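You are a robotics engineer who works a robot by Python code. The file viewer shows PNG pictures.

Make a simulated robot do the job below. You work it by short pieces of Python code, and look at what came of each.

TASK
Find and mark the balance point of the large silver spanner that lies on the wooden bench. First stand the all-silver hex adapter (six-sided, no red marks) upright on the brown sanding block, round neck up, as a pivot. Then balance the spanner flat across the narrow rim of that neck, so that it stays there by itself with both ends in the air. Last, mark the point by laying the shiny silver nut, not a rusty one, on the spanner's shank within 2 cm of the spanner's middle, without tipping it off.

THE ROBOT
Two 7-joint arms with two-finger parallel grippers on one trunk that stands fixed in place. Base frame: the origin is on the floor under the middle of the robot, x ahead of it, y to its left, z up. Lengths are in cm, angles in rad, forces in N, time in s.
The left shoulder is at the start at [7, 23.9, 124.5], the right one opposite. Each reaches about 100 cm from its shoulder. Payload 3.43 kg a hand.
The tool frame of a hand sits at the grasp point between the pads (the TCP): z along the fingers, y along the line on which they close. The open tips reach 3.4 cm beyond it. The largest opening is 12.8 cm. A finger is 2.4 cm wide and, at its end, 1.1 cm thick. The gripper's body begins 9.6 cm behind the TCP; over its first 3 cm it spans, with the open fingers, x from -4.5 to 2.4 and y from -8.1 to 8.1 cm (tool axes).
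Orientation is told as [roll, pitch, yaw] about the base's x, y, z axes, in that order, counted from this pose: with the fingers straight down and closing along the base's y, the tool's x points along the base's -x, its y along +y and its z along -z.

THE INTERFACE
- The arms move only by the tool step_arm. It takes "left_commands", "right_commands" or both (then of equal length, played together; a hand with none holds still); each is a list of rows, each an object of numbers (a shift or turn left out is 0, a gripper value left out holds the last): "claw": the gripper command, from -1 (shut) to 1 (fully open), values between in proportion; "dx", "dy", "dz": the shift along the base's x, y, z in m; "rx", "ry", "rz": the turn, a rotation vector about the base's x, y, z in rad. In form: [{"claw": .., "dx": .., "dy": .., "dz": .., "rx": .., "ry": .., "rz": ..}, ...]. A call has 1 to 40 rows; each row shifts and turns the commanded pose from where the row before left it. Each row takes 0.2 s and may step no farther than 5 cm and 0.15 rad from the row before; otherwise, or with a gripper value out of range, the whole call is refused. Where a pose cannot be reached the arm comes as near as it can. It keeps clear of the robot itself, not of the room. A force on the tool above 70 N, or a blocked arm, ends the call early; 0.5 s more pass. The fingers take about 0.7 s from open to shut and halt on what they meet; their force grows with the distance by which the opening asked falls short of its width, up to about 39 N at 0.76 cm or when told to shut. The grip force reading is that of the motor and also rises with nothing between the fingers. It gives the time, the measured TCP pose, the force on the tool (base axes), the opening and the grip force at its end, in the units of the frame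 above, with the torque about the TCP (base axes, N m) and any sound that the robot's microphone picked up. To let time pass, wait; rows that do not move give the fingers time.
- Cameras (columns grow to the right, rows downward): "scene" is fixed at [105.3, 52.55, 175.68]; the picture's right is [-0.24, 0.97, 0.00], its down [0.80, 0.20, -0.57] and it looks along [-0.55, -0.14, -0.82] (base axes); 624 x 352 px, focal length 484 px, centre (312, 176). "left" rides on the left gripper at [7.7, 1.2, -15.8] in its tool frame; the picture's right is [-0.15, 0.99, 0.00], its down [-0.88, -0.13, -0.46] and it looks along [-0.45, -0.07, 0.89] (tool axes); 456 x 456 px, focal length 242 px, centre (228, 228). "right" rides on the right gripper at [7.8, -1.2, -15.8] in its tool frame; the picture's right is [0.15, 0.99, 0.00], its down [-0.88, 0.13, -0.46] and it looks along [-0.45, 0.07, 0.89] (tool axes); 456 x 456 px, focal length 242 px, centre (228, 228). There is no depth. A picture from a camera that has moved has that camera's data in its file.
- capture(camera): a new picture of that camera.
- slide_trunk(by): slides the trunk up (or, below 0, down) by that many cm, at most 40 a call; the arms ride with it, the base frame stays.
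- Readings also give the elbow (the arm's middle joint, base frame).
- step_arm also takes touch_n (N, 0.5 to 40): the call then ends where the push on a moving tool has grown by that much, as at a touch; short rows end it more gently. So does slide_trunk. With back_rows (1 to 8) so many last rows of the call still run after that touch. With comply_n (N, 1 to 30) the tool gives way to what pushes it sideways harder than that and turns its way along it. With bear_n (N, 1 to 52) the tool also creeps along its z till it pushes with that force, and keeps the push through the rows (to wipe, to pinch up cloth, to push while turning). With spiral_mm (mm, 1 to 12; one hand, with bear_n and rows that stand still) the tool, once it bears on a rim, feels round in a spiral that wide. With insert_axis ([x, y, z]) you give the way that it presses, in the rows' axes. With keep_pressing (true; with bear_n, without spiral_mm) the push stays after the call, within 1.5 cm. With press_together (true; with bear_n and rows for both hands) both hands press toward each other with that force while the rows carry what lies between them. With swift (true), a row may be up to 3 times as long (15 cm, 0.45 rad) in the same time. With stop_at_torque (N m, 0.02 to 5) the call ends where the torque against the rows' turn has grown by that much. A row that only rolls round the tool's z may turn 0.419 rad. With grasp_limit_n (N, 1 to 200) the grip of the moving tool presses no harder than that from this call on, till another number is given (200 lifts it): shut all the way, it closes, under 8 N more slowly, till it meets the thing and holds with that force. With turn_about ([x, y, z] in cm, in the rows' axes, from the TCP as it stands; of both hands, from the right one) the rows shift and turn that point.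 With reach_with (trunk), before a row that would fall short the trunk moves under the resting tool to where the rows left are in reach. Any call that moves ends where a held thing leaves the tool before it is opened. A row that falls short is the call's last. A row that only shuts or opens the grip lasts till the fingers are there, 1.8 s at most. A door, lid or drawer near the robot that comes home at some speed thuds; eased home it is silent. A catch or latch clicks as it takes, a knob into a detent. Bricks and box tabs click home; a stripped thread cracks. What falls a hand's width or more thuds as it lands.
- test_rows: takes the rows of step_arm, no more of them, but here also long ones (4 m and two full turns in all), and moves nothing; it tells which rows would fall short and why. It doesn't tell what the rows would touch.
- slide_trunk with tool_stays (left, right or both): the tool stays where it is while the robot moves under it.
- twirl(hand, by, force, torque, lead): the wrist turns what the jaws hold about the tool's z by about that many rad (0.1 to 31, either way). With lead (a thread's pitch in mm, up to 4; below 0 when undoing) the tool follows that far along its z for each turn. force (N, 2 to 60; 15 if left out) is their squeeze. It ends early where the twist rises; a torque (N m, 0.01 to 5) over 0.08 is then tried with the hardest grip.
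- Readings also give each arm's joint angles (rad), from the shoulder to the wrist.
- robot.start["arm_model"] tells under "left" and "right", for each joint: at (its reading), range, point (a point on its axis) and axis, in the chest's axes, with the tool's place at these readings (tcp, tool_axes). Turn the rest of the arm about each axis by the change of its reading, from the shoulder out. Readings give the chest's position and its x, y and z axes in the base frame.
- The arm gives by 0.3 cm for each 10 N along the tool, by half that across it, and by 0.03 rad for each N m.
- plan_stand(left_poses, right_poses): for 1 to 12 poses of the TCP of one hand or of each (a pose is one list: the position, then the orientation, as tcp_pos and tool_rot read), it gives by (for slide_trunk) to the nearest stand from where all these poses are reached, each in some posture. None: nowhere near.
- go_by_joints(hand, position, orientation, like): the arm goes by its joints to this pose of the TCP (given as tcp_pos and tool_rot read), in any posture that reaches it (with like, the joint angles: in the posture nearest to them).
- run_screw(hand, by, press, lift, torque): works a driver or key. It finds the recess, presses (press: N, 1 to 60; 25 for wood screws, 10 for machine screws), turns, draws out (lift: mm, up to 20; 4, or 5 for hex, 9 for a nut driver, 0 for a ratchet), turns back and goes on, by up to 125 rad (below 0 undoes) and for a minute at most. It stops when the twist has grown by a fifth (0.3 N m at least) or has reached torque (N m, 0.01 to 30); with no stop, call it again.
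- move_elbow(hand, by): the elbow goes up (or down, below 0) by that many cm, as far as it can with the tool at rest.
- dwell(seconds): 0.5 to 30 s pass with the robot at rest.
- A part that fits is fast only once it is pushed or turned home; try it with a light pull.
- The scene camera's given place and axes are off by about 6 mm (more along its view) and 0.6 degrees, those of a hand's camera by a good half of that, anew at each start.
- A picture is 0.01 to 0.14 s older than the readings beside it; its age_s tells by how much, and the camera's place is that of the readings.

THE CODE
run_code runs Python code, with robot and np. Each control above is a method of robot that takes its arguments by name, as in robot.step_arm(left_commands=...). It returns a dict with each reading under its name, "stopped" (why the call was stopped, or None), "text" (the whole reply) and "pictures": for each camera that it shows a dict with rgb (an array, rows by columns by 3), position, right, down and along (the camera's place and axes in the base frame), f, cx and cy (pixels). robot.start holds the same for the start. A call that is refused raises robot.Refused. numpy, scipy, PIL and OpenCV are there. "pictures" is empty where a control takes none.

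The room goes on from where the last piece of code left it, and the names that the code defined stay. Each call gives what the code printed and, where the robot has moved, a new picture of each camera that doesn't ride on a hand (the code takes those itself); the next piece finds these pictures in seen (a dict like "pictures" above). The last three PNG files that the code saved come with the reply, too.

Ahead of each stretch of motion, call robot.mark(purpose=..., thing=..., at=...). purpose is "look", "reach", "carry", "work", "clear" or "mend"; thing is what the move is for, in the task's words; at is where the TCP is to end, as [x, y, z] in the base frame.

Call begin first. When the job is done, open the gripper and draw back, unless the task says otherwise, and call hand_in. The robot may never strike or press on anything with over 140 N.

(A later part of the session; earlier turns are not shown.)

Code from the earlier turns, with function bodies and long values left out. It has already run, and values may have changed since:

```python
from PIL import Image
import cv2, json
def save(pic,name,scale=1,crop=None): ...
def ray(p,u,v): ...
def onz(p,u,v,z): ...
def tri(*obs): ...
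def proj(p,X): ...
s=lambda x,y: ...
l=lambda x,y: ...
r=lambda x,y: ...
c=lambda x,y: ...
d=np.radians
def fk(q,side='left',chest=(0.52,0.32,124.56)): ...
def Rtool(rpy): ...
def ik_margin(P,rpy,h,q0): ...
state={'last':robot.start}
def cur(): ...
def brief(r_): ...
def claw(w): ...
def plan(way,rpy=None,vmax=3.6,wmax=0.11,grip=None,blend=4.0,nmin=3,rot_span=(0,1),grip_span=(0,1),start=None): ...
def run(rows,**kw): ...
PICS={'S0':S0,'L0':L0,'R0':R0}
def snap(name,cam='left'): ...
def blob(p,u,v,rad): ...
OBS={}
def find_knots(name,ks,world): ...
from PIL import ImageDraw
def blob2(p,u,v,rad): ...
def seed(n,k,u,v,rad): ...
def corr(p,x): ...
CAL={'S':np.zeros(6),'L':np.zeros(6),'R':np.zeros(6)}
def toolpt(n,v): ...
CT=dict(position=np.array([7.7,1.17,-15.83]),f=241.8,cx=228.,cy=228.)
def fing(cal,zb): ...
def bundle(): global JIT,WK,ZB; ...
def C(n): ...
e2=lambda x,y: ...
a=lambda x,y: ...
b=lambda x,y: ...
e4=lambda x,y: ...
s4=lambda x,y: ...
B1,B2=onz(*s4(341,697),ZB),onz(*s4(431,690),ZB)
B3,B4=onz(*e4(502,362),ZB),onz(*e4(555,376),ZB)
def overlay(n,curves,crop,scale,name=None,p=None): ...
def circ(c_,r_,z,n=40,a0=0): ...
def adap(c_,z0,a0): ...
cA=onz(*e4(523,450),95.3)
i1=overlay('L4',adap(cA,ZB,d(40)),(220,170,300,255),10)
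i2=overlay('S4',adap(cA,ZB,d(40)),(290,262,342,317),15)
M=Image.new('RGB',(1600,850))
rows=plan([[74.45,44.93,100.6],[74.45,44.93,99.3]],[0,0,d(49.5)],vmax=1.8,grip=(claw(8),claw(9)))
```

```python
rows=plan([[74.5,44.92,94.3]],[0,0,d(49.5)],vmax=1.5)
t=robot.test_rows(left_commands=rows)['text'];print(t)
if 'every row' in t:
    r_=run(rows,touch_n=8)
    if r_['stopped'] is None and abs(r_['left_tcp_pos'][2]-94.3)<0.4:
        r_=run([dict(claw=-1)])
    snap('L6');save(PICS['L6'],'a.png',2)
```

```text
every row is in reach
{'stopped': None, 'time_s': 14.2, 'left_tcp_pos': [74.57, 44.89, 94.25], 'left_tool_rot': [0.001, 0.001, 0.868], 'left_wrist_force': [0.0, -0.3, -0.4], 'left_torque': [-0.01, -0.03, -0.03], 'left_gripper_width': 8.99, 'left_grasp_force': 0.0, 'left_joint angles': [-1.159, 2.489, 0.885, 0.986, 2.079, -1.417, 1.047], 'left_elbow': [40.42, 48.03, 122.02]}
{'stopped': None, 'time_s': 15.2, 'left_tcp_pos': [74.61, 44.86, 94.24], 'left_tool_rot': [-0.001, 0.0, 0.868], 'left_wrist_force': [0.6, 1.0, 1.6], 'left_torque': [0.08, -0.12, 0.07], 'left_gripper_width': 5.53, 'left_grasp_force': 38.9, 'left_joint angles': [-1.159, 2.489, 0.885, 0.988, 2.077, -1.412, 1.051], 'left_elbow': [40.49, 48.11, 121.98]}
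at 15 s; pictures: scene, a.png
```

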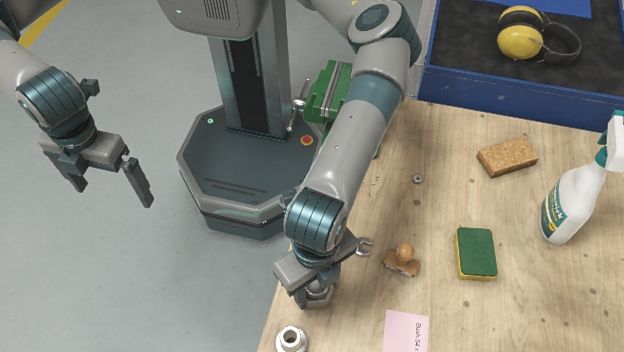

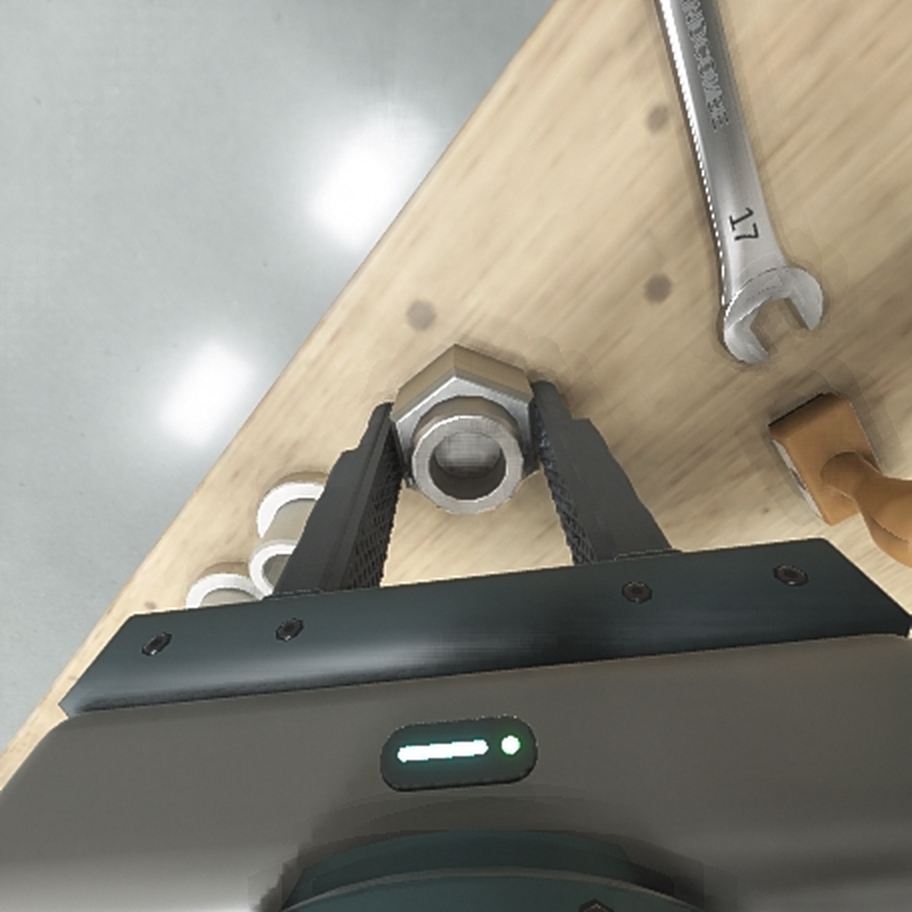

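```python
s=lambda x,y:(C('S0'),230+x/3,40+y/3)
c=lambda x,y:(C('L0'),140+x/5,50+y/5)
cs=[tri(s(748,338),c(985,360)),tri(s(789,396),c(1074,494)),tri(s(925,350),c(1378,262)),tri(s(880,290),c(1295,104))]
for x in cs: print(x)
cB=np.mean([x[0] for x in cs],0);print('block centre',cB)
print('bottle',onz(*c(1290,700),ZB+1).round(1),onz(*c(1430,490),ZB+1).round(1),onz(*c(1350,515),ZB+1).round(1),onz(*s(985,610),ZB).round(1))
rows=plan([[74.5,44.95,106],[cB[0],cB[1],106],[cB[0],cB[1],101.5]],[0,0,d(65)],vmax=3.8,blend=7,rot_span=(.15,.9))
t=robot.test_rows(left_commands=rows)['text'];print(len(rows),t)
if 'every row' in t and abs(cB[2]-92.7)<1:
    robot.mark(purpose='carry',thing='hex adapter',at=[cB[0],cB[1],cB[2]+4.5])
    run(rows);snap('L7');save(PICS['L7'],'a.png',2)
```

```text
(array([36.02, 71.3 , 91.71]), [0.05, 0.05])
(array([40.87, 74.29, 92.35]), [0.06, 0.06])
(array([34.82, 83.23, 92.7 ]), [0.07, 0.07])
(array([29.91, 80.1 , 92.44]), [0.04, 0.04])
block centre [35.405 77.23  92.3  ]
bottle [50.5 84.3 90.8] [43.  88.  90.8] [43.5 85.3 90.8] [52.9 87.9 89.8]
21 every row is in reach
{'stopped': None, 'time_s': 21.2, 'left_tcp_pos': [35.43, 77.42, 101.52], 'left_tool_rot': [0.004, 0.001, 1.127], 'left_wrist_force': [-0.7, 0.9, -8.6], 'left_torque': [0.02, -0.02, 0.01], 'left_gripper_width': 5.53, 'left_grasp_force': 38.2, 'left_joint angles': [0.688, 1.805, -0.51, 1.447, 1.728, -1.778, 0.888], 'left_elbow': [3.77, 65.96, 118.2]}
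at 21 s; pictures: scene, a.png
```

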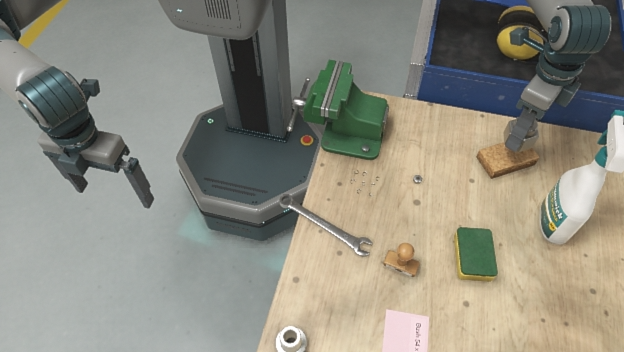

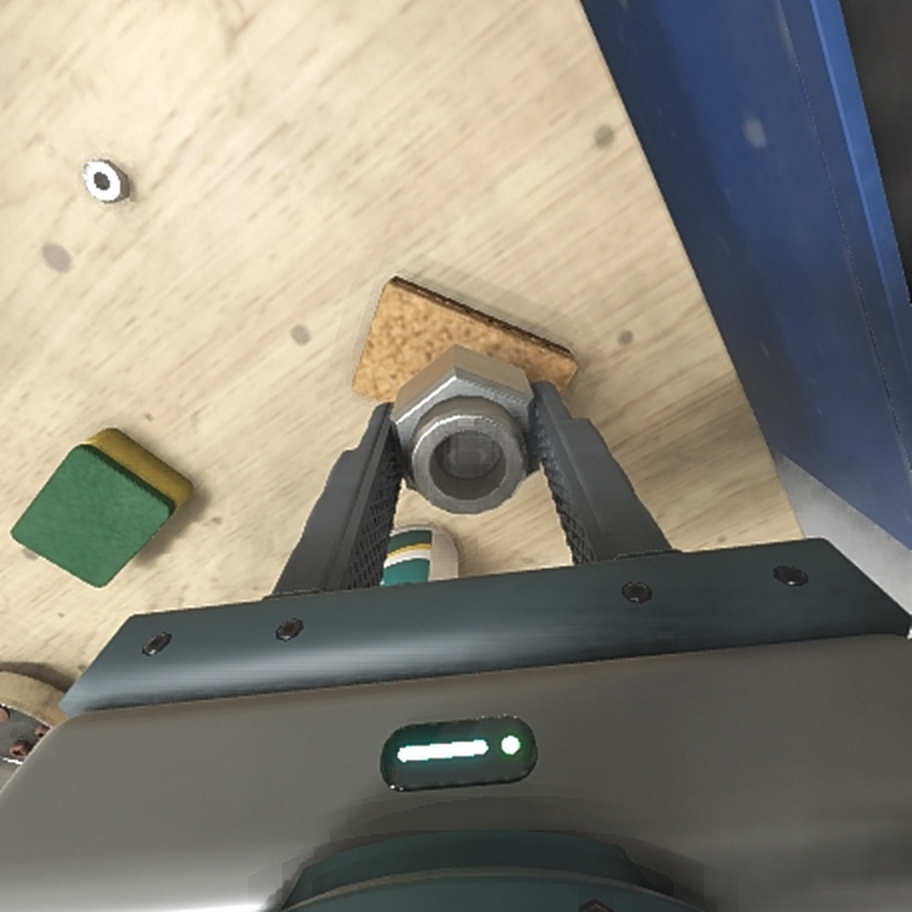

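```python
seed('L7','k1',28.5,128.5,7);seed('L7','k2',150,167.5,5);seed('L7','k3',302,68,5.5);seed('L7','k10',312.5,169,4)
seed('L6','k6',328.5,144,7);seed('L6','k16',210.5,157.5,7.5)
bundle()
save(PICS['L7'],'a.png',8,(165,125,305,265))
e7=lambda x,y:(C('L7'),x/2,y/2)
s=lambda x,y:(C('S0'),230+x/3,40+y/3)
c=lambda x,y:(C('L0'),140+x/5,50+y/5)
cs=[tri(s(748,338),c(985,360),e7(391,282)),tri(s(789,396),c(1074,494),e7(353,388)),tri(s(925,350),c(1378,262)),tri(s(880,290),c(1295,104),e7(575,362))]
for x in cs: print(x)
print(np.mean([x[0] for x in cs],0))
# adapter in hand
pt=corr(CT,CAL['L']);o,dd=ray(pt,467/2,464/2);zt=94.24-95.2;print('neck in tool',o+dd*(zt-o[2])/dd[2])
print('nut',tri(e7(102,181),(C('L1'),416.5,81),c(654,650),s(563,416)))
```

```text
cost 13.464746618389581 zb 89.79086760063805 0.1101310566572206
S [0.21 0.16 0.95] [-0.43 -0.51 -0.05] sd [0.25 0.27 0.2 ] [0.16 0.14 0.1 ]
L [-0.42 -0.12 -0.45] [ 0.04 -0.15  0.05] sd [0.05 0.05 0.09] [0.11 0.11 0.09]
{'L0': array([ 0.05, -0.03,  0.01]), 'L1': array([-0.04,  0.04,  0.1 ]), 'L2': array([ 0.11, -0.04, -0.07]), 'L4': array([-0.03,  0.02, -0.03]), 'L3': array([-0.03, -0.06, -0.02]), 'L7': array([ 0.01, -0.01, -0.04]), 'L6': array([-0.07,  0.05,  0.02])}
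(array([35.96, 71.3 , 91.65]), [0.07, 0.09, 0.11])
(array([40.87, 74.37, 92.32]), [0.12, 0.02, 0.11])
(array([34.84, 83.23, 92.71]), [0.07, 0.07])
(array([29.97, 80.05, 92.48]), [0.08, 0.02, 0.09])
[35.41   77.2375 92.29  ]
neck in tool [ 0.02345339 -0.03576454 -0.96      ]
nut (array([44.98, 59.56, 90.48]), [0.05, 0.04, 0.08, 0.02])
at 21 s; pictures: a.png
```

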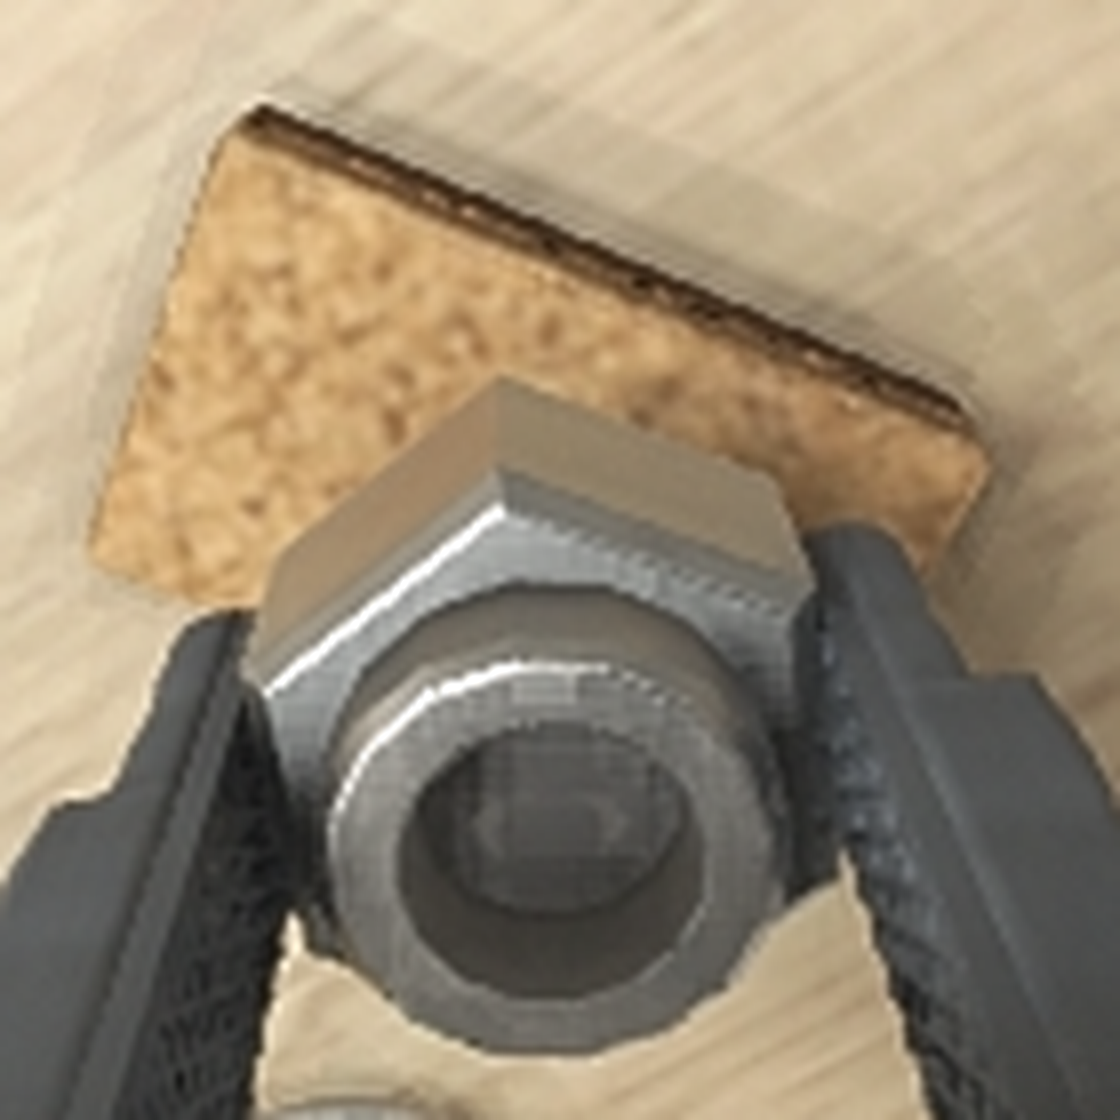

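```python
p0,r0=cur()
dxy=(np.array([35.41,77.24])-p0[:2])/100
rows=[dict(dx=dxy[0]/4,dy=dxy[1]/4,dz=-.0095,rx=-r0[0]*np.cos(r0[2])*0/4) for i in range(4)]+[dict(dz=-.0015)]*10
rows=[{k:float(v) for k,v in r.items()} for r in rows]
r_=run(rows,touch_n=5);print(r_['text'][:300])
snap('L8');save(PICS['L8'],'a.png',2)
```

```text
{'stopped': "stopped in row 11 (left hand): the force on the tool changed by as much as was asked; the commanded pose now lies on the row's line, as far along as the tool got", 'time_s': 24.6, 'left_tcp_pos': [35.3, 77.08, 97.37], 'left_tool_rot': [0.002, 0.001, 1.127], 'left_wrist_force': [1.0, -0.3, -6.5], 'left_torque': [-0.04, -0.04, 0.0], 'left_gripper_width': 5.53, 'left_grasp_force': 38.4, 'left_joint angles': [0.716, 1.829, -0.672, 1.497, 1.759, -1.642, 0.895], 'left_elbow': [2.92, 65.87, 118.53]}
time_s: 24.6
left_tcp_pos: [35.3, 77.08, 97.37]
left_tool_rot: [0.002, 0.001, 1.127]
left_wrist_force: [1.0, -0.3, -6.5]
left_torque: [-0.04, -0.04, 0.0]
left_gripper_width: 5.53
left_grasp_force: 38.4
left_joint angles: [0.716, 1.829, -0.672, 1.497, 1.759, -1.642, 0.895]
left_elbow: [2.92, 65.87, 1
at 25 s; pictures: scene, a.png
```

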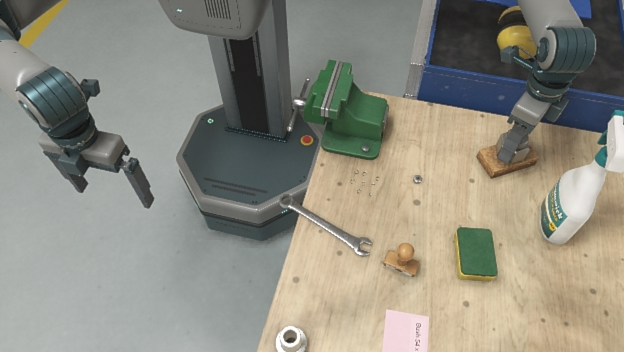

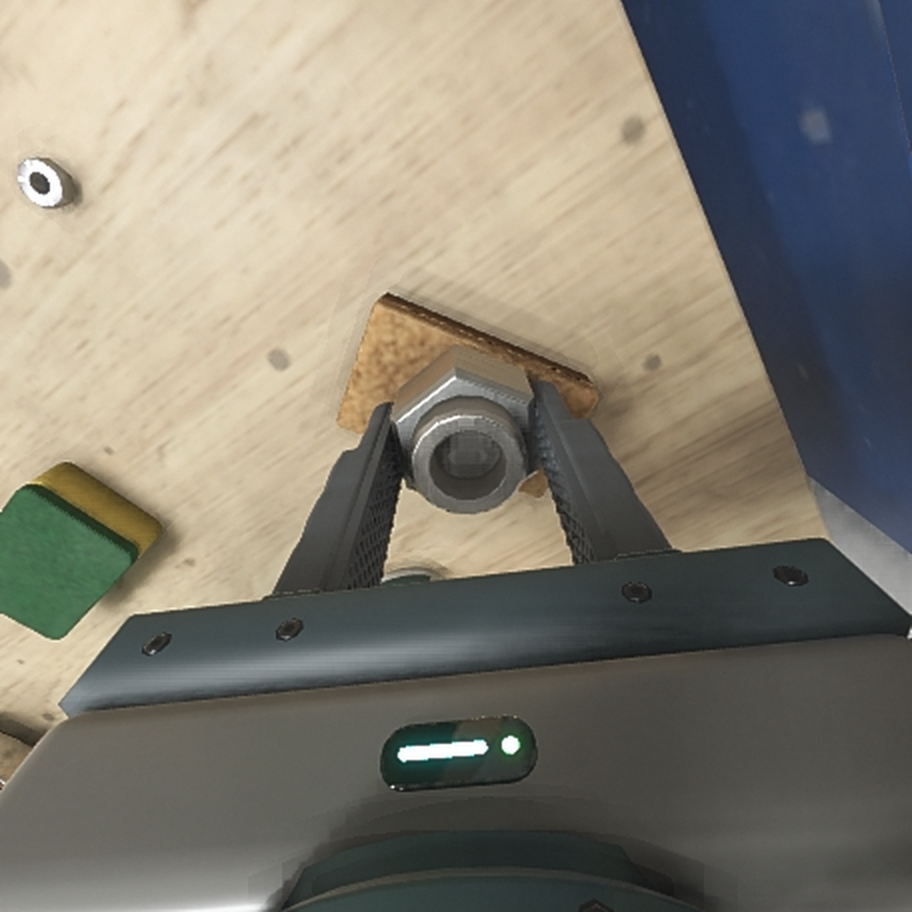

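```python
def rect(n,c_,ang,z,L=26,Wd=7,k=60,p=None):
    p=C(n) if p is None else p
    ex=np.array([np.cos(ang),np.sin(ang),0]);ey=np.array([np.sin(ang),-np.cos(ang),0])
    uu,vv=np.meshgrid((np.arange(int(L*k))+.5)/k-L/2,(np.arange(int(Wd*k))+.5)/k-Wd/2)
    X=np.array([c_[0],c_[1],z])+uu[...,None]*ex+vv[...,None]*ey-p['position']
    zz=X@p['along'];U=p['cx']+p['f']*(X@p['right'])/zz-.5;V=p['cy']+p['f']*(X@p['down'])/zz-.5
    im=Image.fromarray(cv2.remap(PICS[n]['rgb'],U.astype('f4'),V.astype('f4'),cv2.INTER_CUBIC));dr=ImageDraw.Draw(im)
    for i in range(-int(L/2),int(L/2)+1):
        x=(i+L/2)*k;dr.line([(x,0),(x,12)],fill='red');dr.text((x+2,12),str(i),fill='red');dr.line([(x,Wd*k/2-4),(x,Wd*k/2+4)],fill='red')
    for j in range(-int(Wd/2),int(Wd/2)+1):
        y=(j+Wd/2)*k;dr.line([(0,y),(12,y)],fill='red');dr.line([(L*k/2-4,y),(L*k/2+4,y)],fill='red')
    dr.text((20,Wd*k-14),n,fill='blue')
    return im
def stack(ims,name):
    M=Image.new('RGB',(max(i.width for i in ims),sum(i.height for i in ims)));y=0
    for i in ims: M.paste(i,(0,y));y+=i.height
    M.save(name)
e2=lambda x,y:(C('L2'),180+x/6,y/6);a=lambda x,y:(C('S0'),265+x/8,180+y/8);b=lambda x,y:(C('R0'),370+x/6,90+y/6)
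print('ring top',tri(e2(553,80),a(166,160),b(400,163),c(114,982)))
print('17',tri(e2(880,803),(C('L6'),372,113),(C('L4'),356,128),c(424,1041),a(647,452)))
stack([rect(n,(59.8,43.1),d(70.5),90.3,Wd=6) for n in ('L1','L2','S0','L0')],'a.png')
stack([rect(n,(59.8,43.1),d(70.5),90.3,Wd=6) for n in ('L4','L6','R0')],'b.png')
```

```text
ring top (array([56.7 , 34.33, 90.46]), [0.08, 0.13, 0.13, 0.13])
17 (array([61.83, 47.76, 90.35]), [0.03, 0.01, 0.05, 0.03, 0.07])
at 25 s; pictures: a.png, b.png
```

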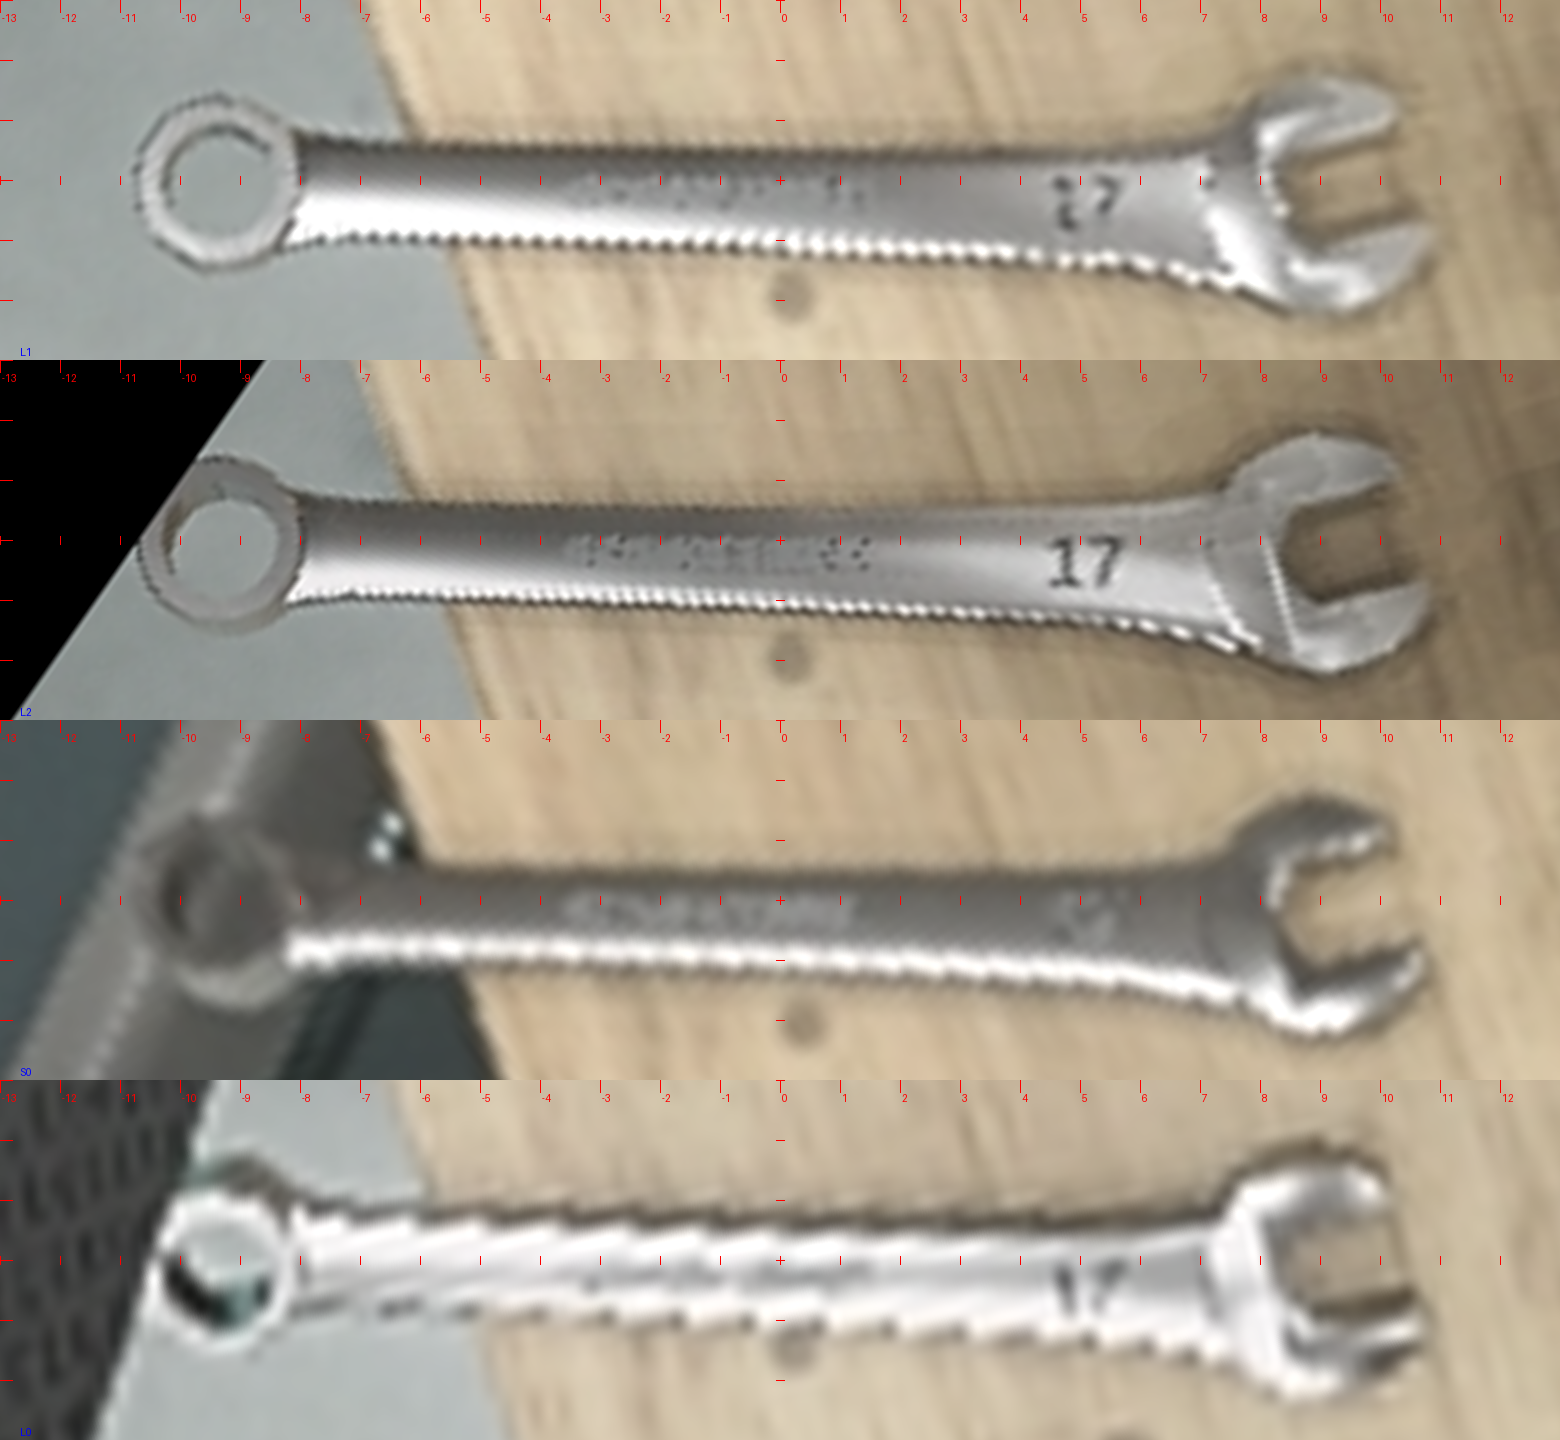

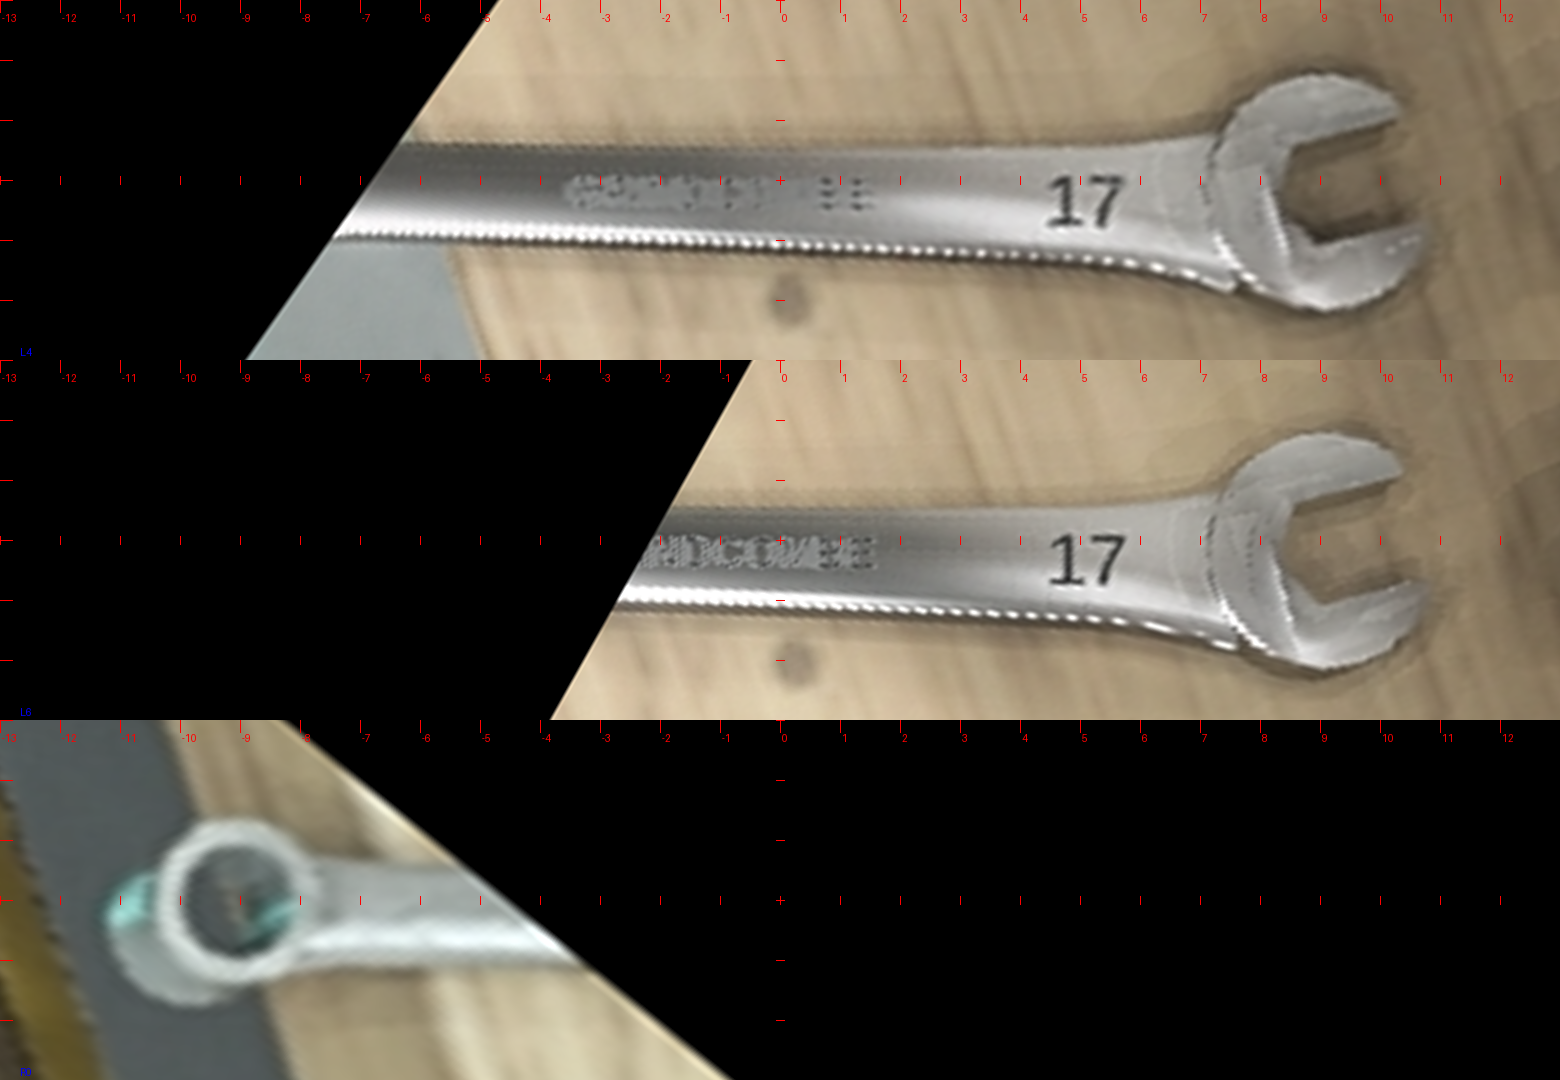

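```python
robot.mark(purpose='carry',thing='hex adapter',at=[35.3,77.1,97.2])
run([dict(dz=-.0018)])
robot.mark(purpose='clear',thing='hex adapter',at=[35.3,77.1,104])
run([dict(claw=claw(6.3)),dict(claw=claw(7.5)),dict(claw=claw(8.5))])
snap('L9')
p0,_=cur()
rows=plan([[p0[0],p0[1],107],[60.14,43.3,106],[60.14,43.3,97]],[0,0,d(69.3)],vmax=3.8,blend=5,rot_span=(.2,.9),grip=(claw(8.5),claw(4.5)),grip_span=(.3,.8))
t=robot.test_rows(left_commands=rows)['text'];print(len(rows),t)
if 'every row' in t:
    robot.mark(purpose='reach',thing='spanner',at=[60.14,43.3,93.3])
    run(rows);snap('L10');snap('S10','scene');save(PICS['L10'],'a.png',2);save(PICS['S10'],'b.png',8,(460,105,560,190))
```

```text
{'stopped': None, 'time_s': 24.9, 'left_tcp_pos': [35.28, 77.07, 97.37], 'left_tool_rot': [0.002, 0.001, 1.127], 'left_wrist_force': [0.0, 2.0, -4.1], 'left_torque': [-0.04, -0.1, 0.04], 'left_gripper_width': 5.53, 'left_grasp_force': 38.6, 'left_joint angles': [0.717, 1.831, -0.675, 1.499, 1.761, -1.639, 0.895], 'left_elbow': [3.25, 65.81, 118.04]}
{'stopped': None, 'time_s': 27.0, 'left_tcp_pos': [35.33, 77.08, 97.29], 'left_tool_rot': [0.007, -0.001, 1.129], 'left_wrist_force': [0.2, -0.6, 0.2], 'left_torque': [-0.02, 0.0, 0.01], 'left_gripper_width': 8.52, 'left_grasp_force': 0.0, 'left_joint angles': [0.714, 1.831, -0.675, 1.503, 1.754, -1.637, 0.901], 'left_elbow': [3.25, 65.81, 118.04]}
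19 every row is in reach
{'stopped': None, 'time_s': 31.2, 'left_tcp_pos': [60.04, 43.4, 96.61], 'left_tool_rot': [-0.007, 0.002, 1.207], 'left_wrist_force': [-0.4, -0.3, 0.5], 'left_torque': [0.06, 0.01, 0.02], 'left_gripper_width': 4.51, 'left_grasp_force': 0.1, 'left_joint angles': [-0.689, 2.349, 0.452, 1.665, 2.149, -1.168, 1.621], 'left_elbow': [28.89, 53.61, 131.76]}
at 31 s; pictures: scene, a.png, b.png
```

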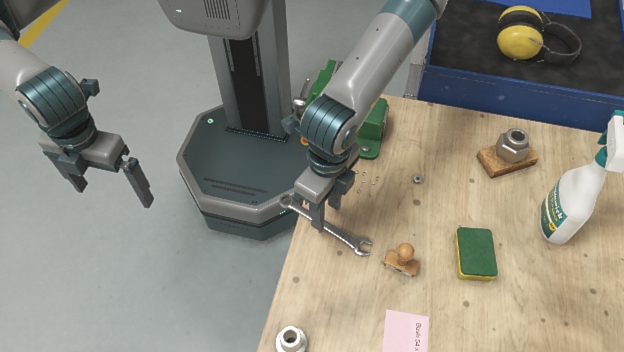

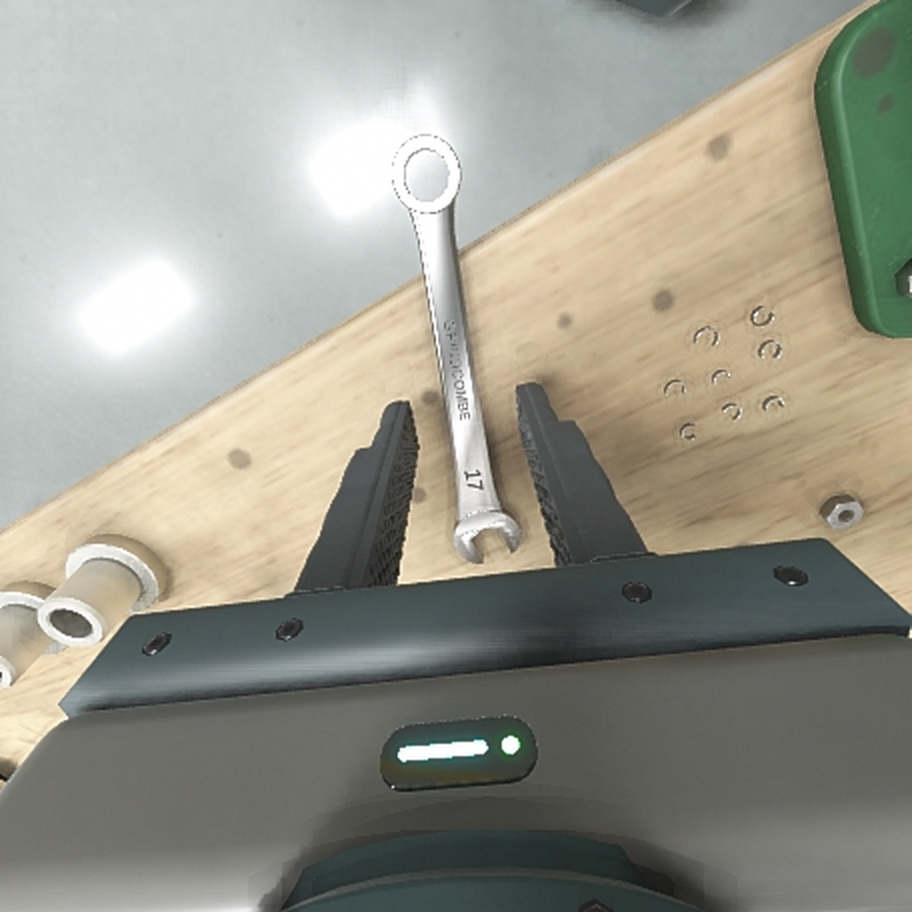

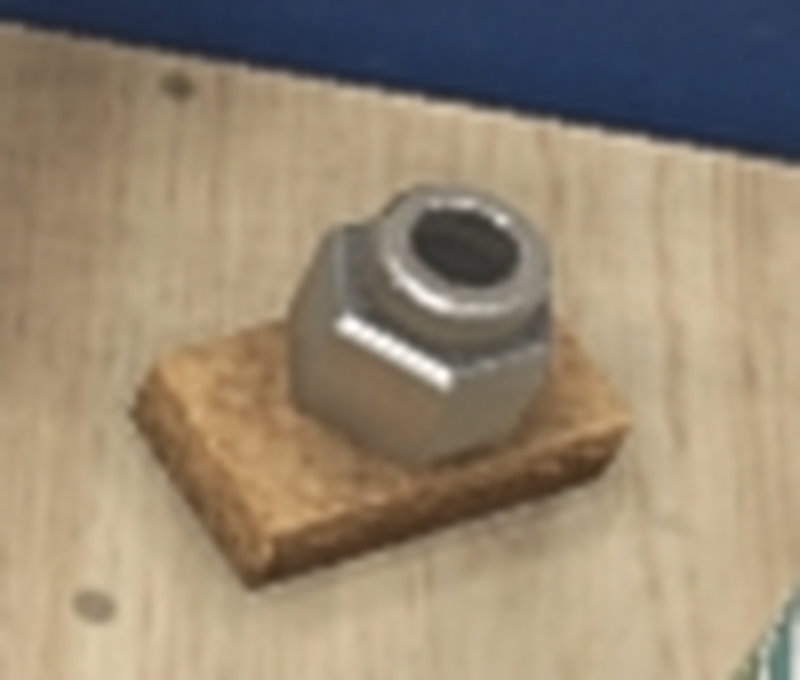

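```python
seed('L10','k16',120,229.5,5.5);seed('L10','k5',282.5,160.5,4);seed('L10','k4',332,150,5.5);seed('L10','k12',359.5,73.5,6)
seed('L8','k2',139.5,179.5,5.5);seed('L8','k3',317,64.5,6.5);seed('L8','k10',326.5,181,4.5)
bundle()
p0,r0=cur()
stack([rect('L10',(60.04,43.02),d(69.3),90.3,Wd=6),rect('L2',(60.04,43.02),d(69.3),90.3,Wd=6)],'a.png')
s10=lambda x,y:(C('S10'),460+x/8,105+y/8)
print('neck',tri(s10(465,247),(C('L8'),233.5,232)),tri(s10(465,247),(C('L9'),233.5,232)))
save(PICS['L9'],'b.png',8,(165,125,305,265))
```

```text
cost 18.605326744049783 zb 89.77881343614081 0.10349123602974215
S [0.19 0.13 1.03] [-0.46 -0.5  -0.09] sd [0.24 0.27 0.19] [0.15 0.14 0.09]
L [-0.4  -0.13 -0.46] [ 0.01 -0.18  0.  ] sd [0.05 0.05 0.09] [0.1  0.1  0.08]
{'L0': array([ 0.06, -0.04,  0.04]), 'L1': array([-0.02,  0.04,  0.11]), 'L2': array([ 0.13, -0.04, -0.05]), 'L4': array([-0.02,  0.02, -0.01]), 'L3': array([-0.03, -0.05, -0.03]), 'L7': array([ 0.  , -0.04, -0.02]), 'L6': array([-0.07,  0.05,  0.02]), 'L10': array([-0.04, -0.04, -0.11]), 'L8': array([ 0.04,  0.06, -0.  ])}
neck (array([35.33, 77.09, 98.33]), [0.04, 0.04]) (array([35.25, 77.09, 98.22]), [0.08, 0.08])
at 31 s; pictures: a.png, b.png
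```

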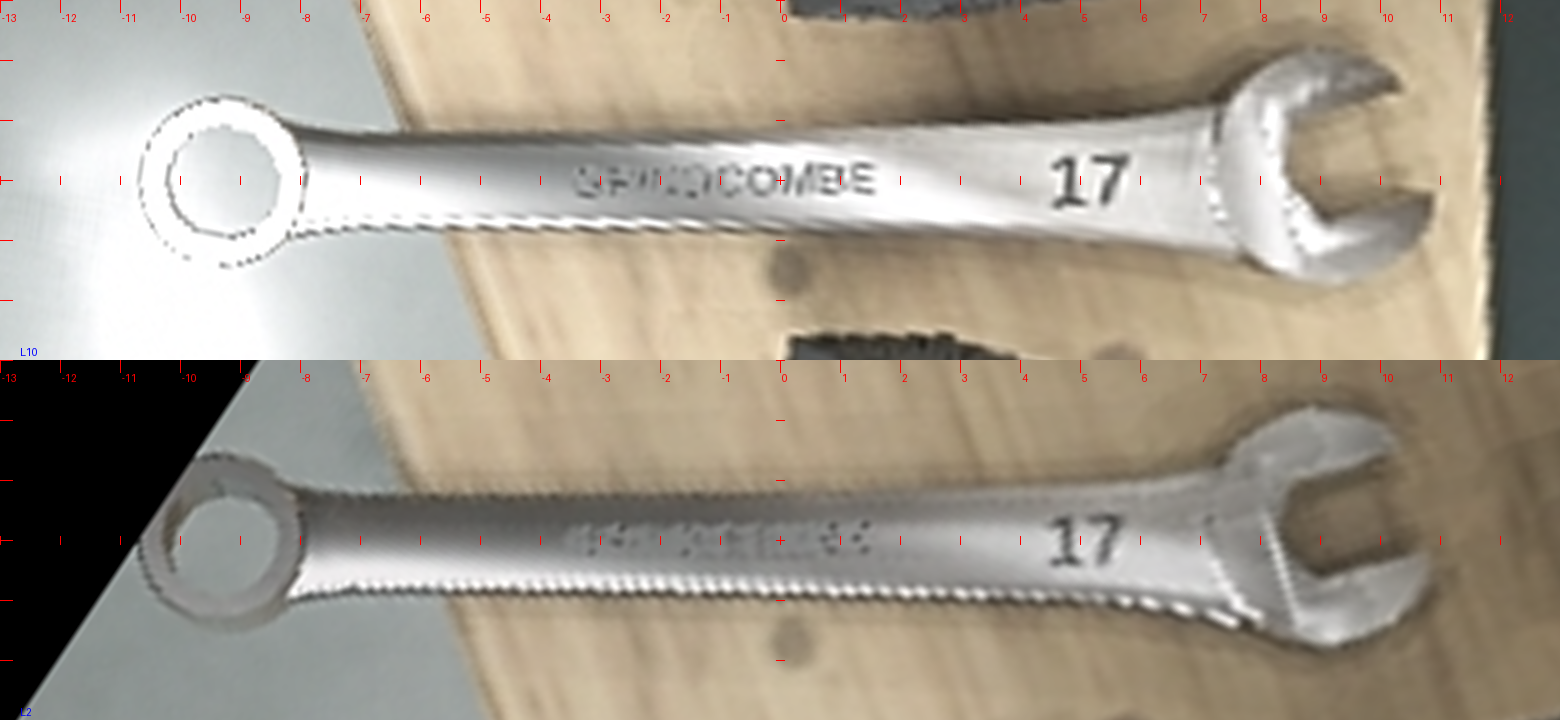

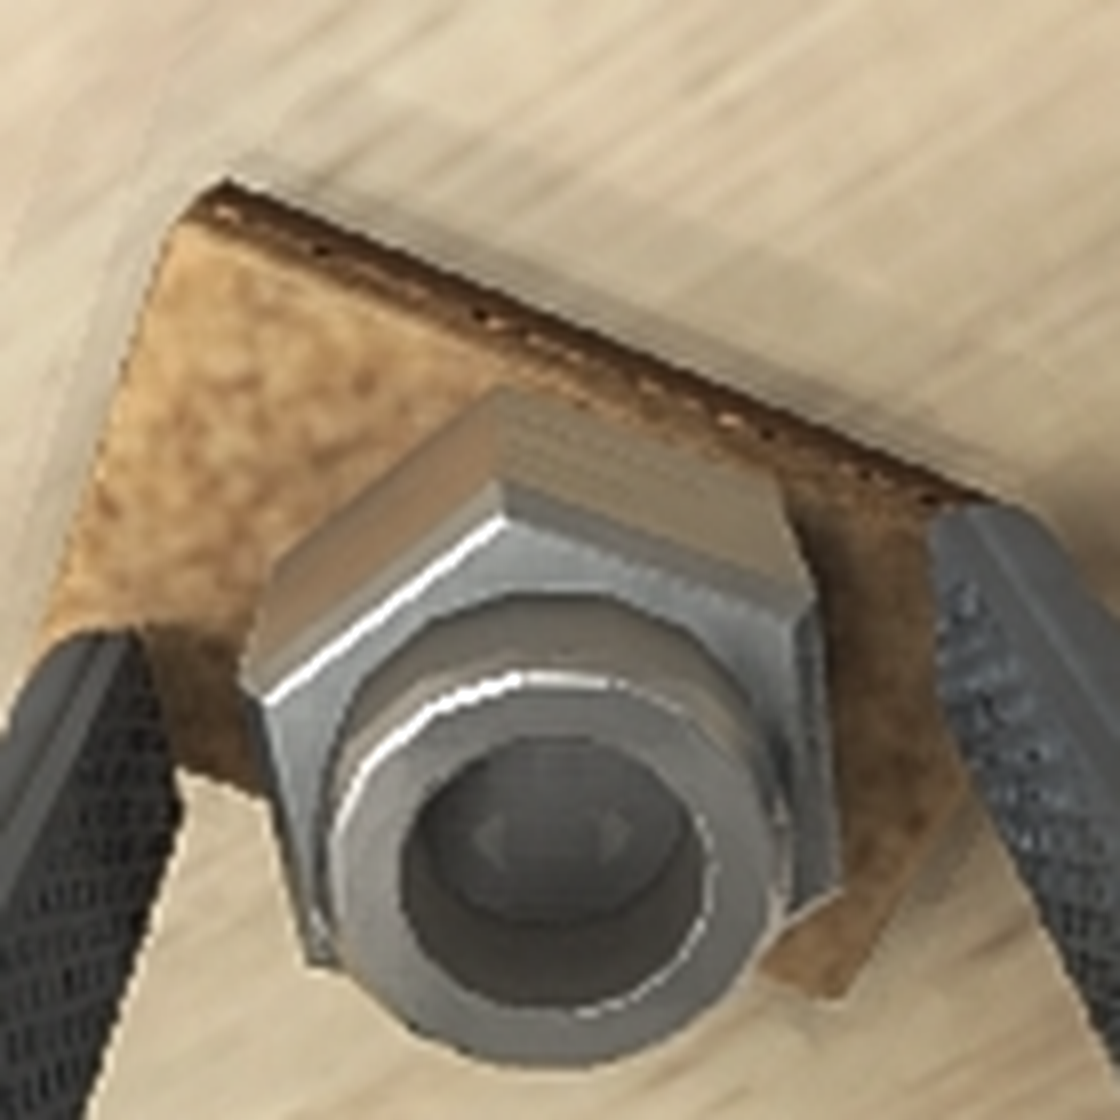

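```python
robot.mark(purpose='reach',thing='spanner',at=[60.19,43.41,93.3])
rows=plan([[60.19,43.41,93.75]],[0,0,d(69.3)],vmax=1.0,grip=(claw(4.5),claw(3.4)))+[dict(dz=-.001)]*12
r_=run(rows,touch_n=2.5)
snap('L11');save(PICS['L11'],'a.png',2)
```

```text
{'stopped': "stopped in row 12 (left hand): the force on the tool changed by as much as was asked; the commanded pose now lies on the row's line, as far along as the tool got", 'time_s': 34.5, 'left_tcp_pos': [60.23, 43.15, 93.34], 'left_tool_rot': [0.0, 0.0, 1.211], 'left_wrist_force': [-0.5, 0.1, 1.4], 'left_torque': [0.02, 0.06, -0.01], 'left_gripper_width': 3.43, 'left_grasp_force': 0.0, 'left_joint angles': [-0.745, 2.353, 0.442, 1.672, 2.126, -1.11, 1.641], 'left_elbow': [30.16, 53.33, 130.7]}
at 34 s; pictures: scene, a.png
```

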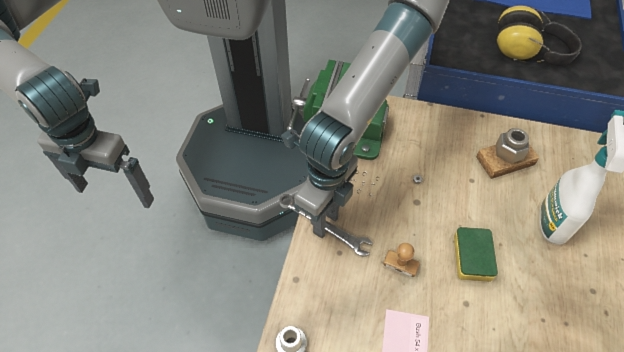

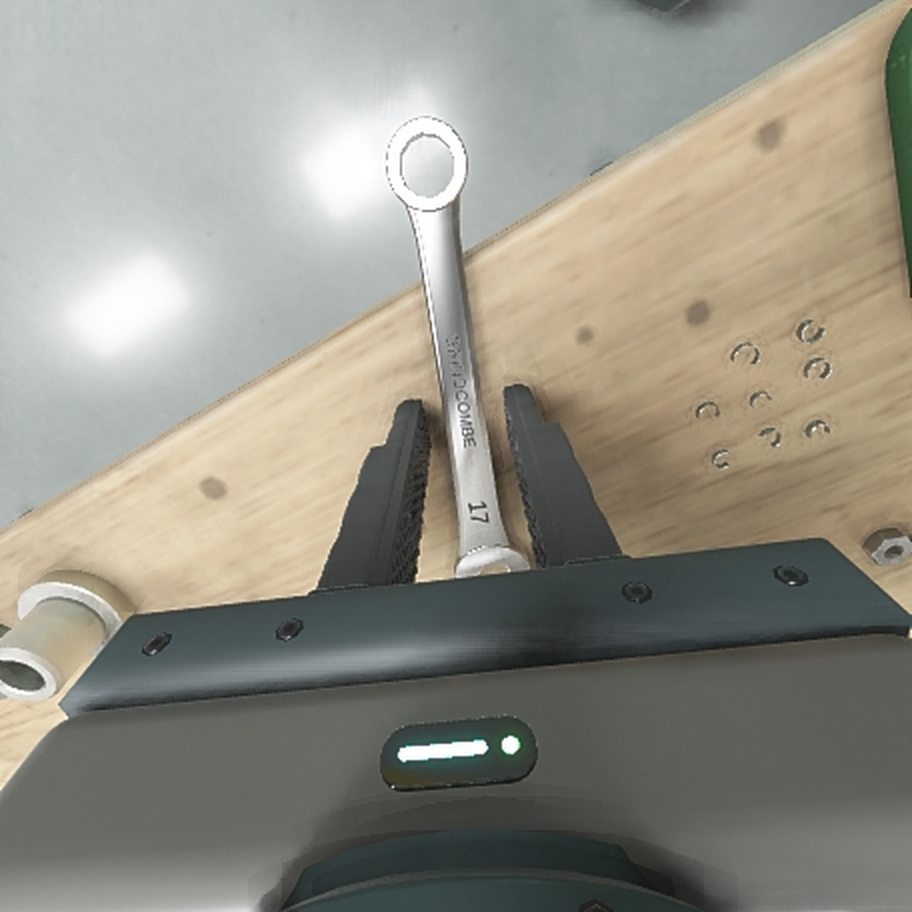

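```python
r_=run([dict(dz=.0008,claw=claw(2.6)),dict(claw=claw(1.9)),dict(claw=-1)])
snap('L12');save(PICS['L12'],'a.png',2)
```

```text
{'stopped': None, 'time_s': 35.5, 'left_tcp_pos': [60.26, 43.23, 93.47], 'left_tool_rot': [0.0, 0.002, 1.211], 'left_wrist_force': [-0.3, 0.5, 2.6], 'left_torque': [-0.02, 0.02, 0.01], 'left_gripper_width': 1.71, 'left_grasp_force': 39.1, 'left_joint angles': [-0.747, 2.353, 0.443, 1.667, 2.129, -1.115, 1.634], 'left_elbow': [30.1, 53.31, 130.73]}
at 35 s; pictures: scene, a.png
```

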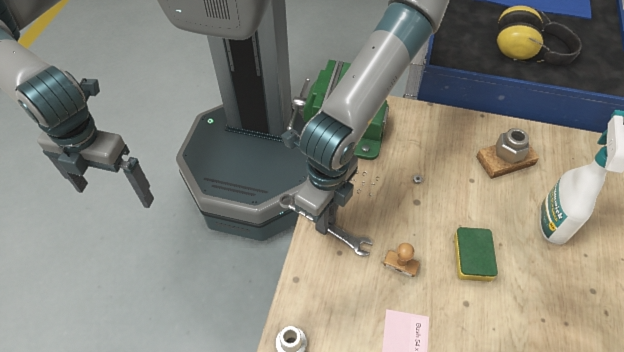

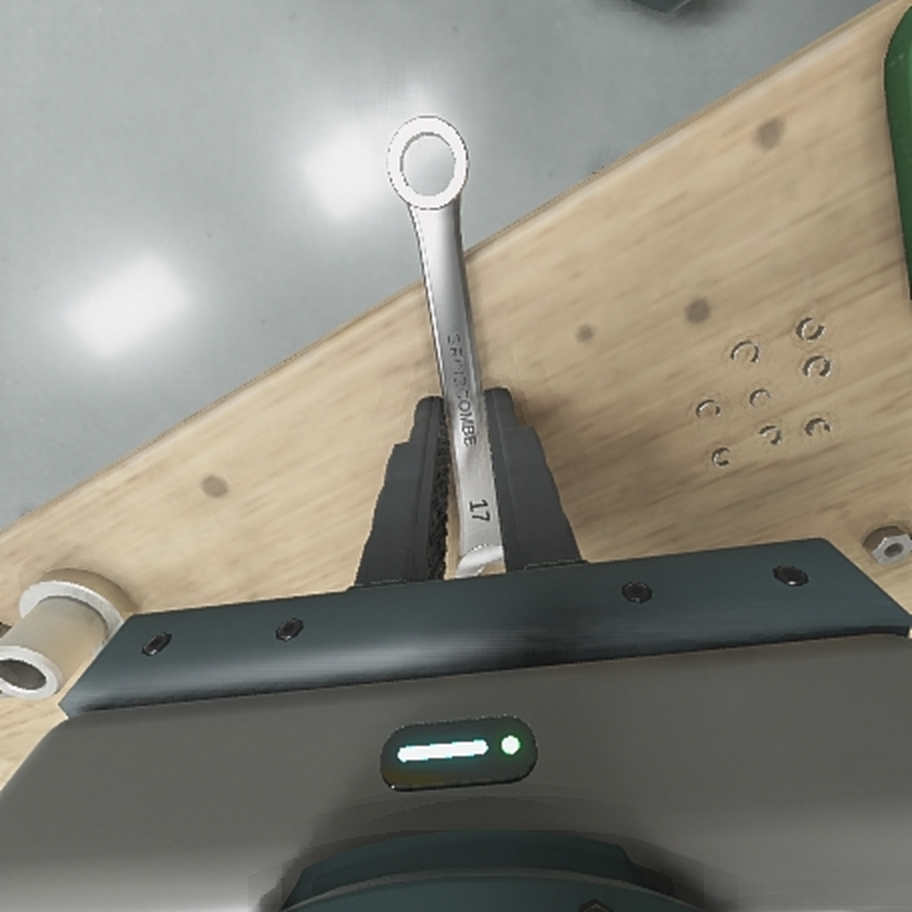

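```python
p0,_=cur()
rows=plan([[p0[0],p0[1],106.5],[35.3,77.09,106.5],[35.3,77.09,104.2]],[0,0,d(92)],vmax=3.2,blend=7,rot_span=(.2,.85))
t=robot.test_rows(left_commands=rows)['text'];print(len(rows),t)
if 'every row' in t:
    robot.mark(purpose='carry',thing='spanner',at=[35.3,77.09,101.9])
    r_=run(rows)
    r_=robot.dwell(seconds=2);state['last']=r_;print(r_['text'])
    snap('L13');snap('S13','scene');save(PICS['L13'],'a.png',2);save(PICS['S13'],'b.png',5,(440,60,624,220))
```

```text
22 every row is in reach
{'stopped': None, 'time_s': 40.4, 'left_tcp_pos': [35.24, 77.15, 104.2], 'left_tool_rot': [0.009, -0.006, 1.605], 'left_wrist_force': [1.2, 0.0, -1.3], 'left_torque': [0.03, 0.0, 0.01], 'left_gripper_width': 1.71, 'left_grasp_force': 39.1, 'left_joint angles': [0.478, 1.899, -0.391, 1.424, 1.836, -1.721, 1.339], 'left_elbow': [3.96, 64.94, 122.54]}
time_s: 42.4
left_tcp_pos: [35.31, 77.15, 104.29]
left_tool_rot: [0.0, -0.005, 1.606]
left_wrist_force: [0.1, -0.8, -0.9]
left_mean force: [0.06, -0.01, -1.3]
left_torque: [-0.02, 0.04, -0.01]
left_gripper_width: 1.71
left_grasp_force: 39.6
left_joint angles: [0.489, 1.901, -0.4, 1.424, 1.838, -1.714, 1.337]
left_elbow: [3.65, 64.96, 122.32]
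right_tcp_pos: [67.28, 3.65, 100.26]
right_tool_rot: [-0.002, 0.003, -0.002]
right_wrist_force: [-0.2, -0.6, 0.3]
right_mean force: [-0.06, 0.02, 0.13]
right_torque: [0.0, 0.03, 0.0]
right_gripper_width: 12.8
right_grasp_force: 0.0
right_joint angles: [1.763, 0.093, -1.489, 1.176, -1.431, 1.733, -2.037]
right_elbow: [49.02, -24.6, 117.92]
trunk travel left (down, up): [-57.8, 36.2]
chest position: [0.4, 0.27, 109.75]
chest axes: [[1.0, 0.0, -0.0034], [0.0, 1.0, -0.0028], [0.0034, 0.0028, 1.0]]
at 42 s; pictures: scene, a.png, b.png
```

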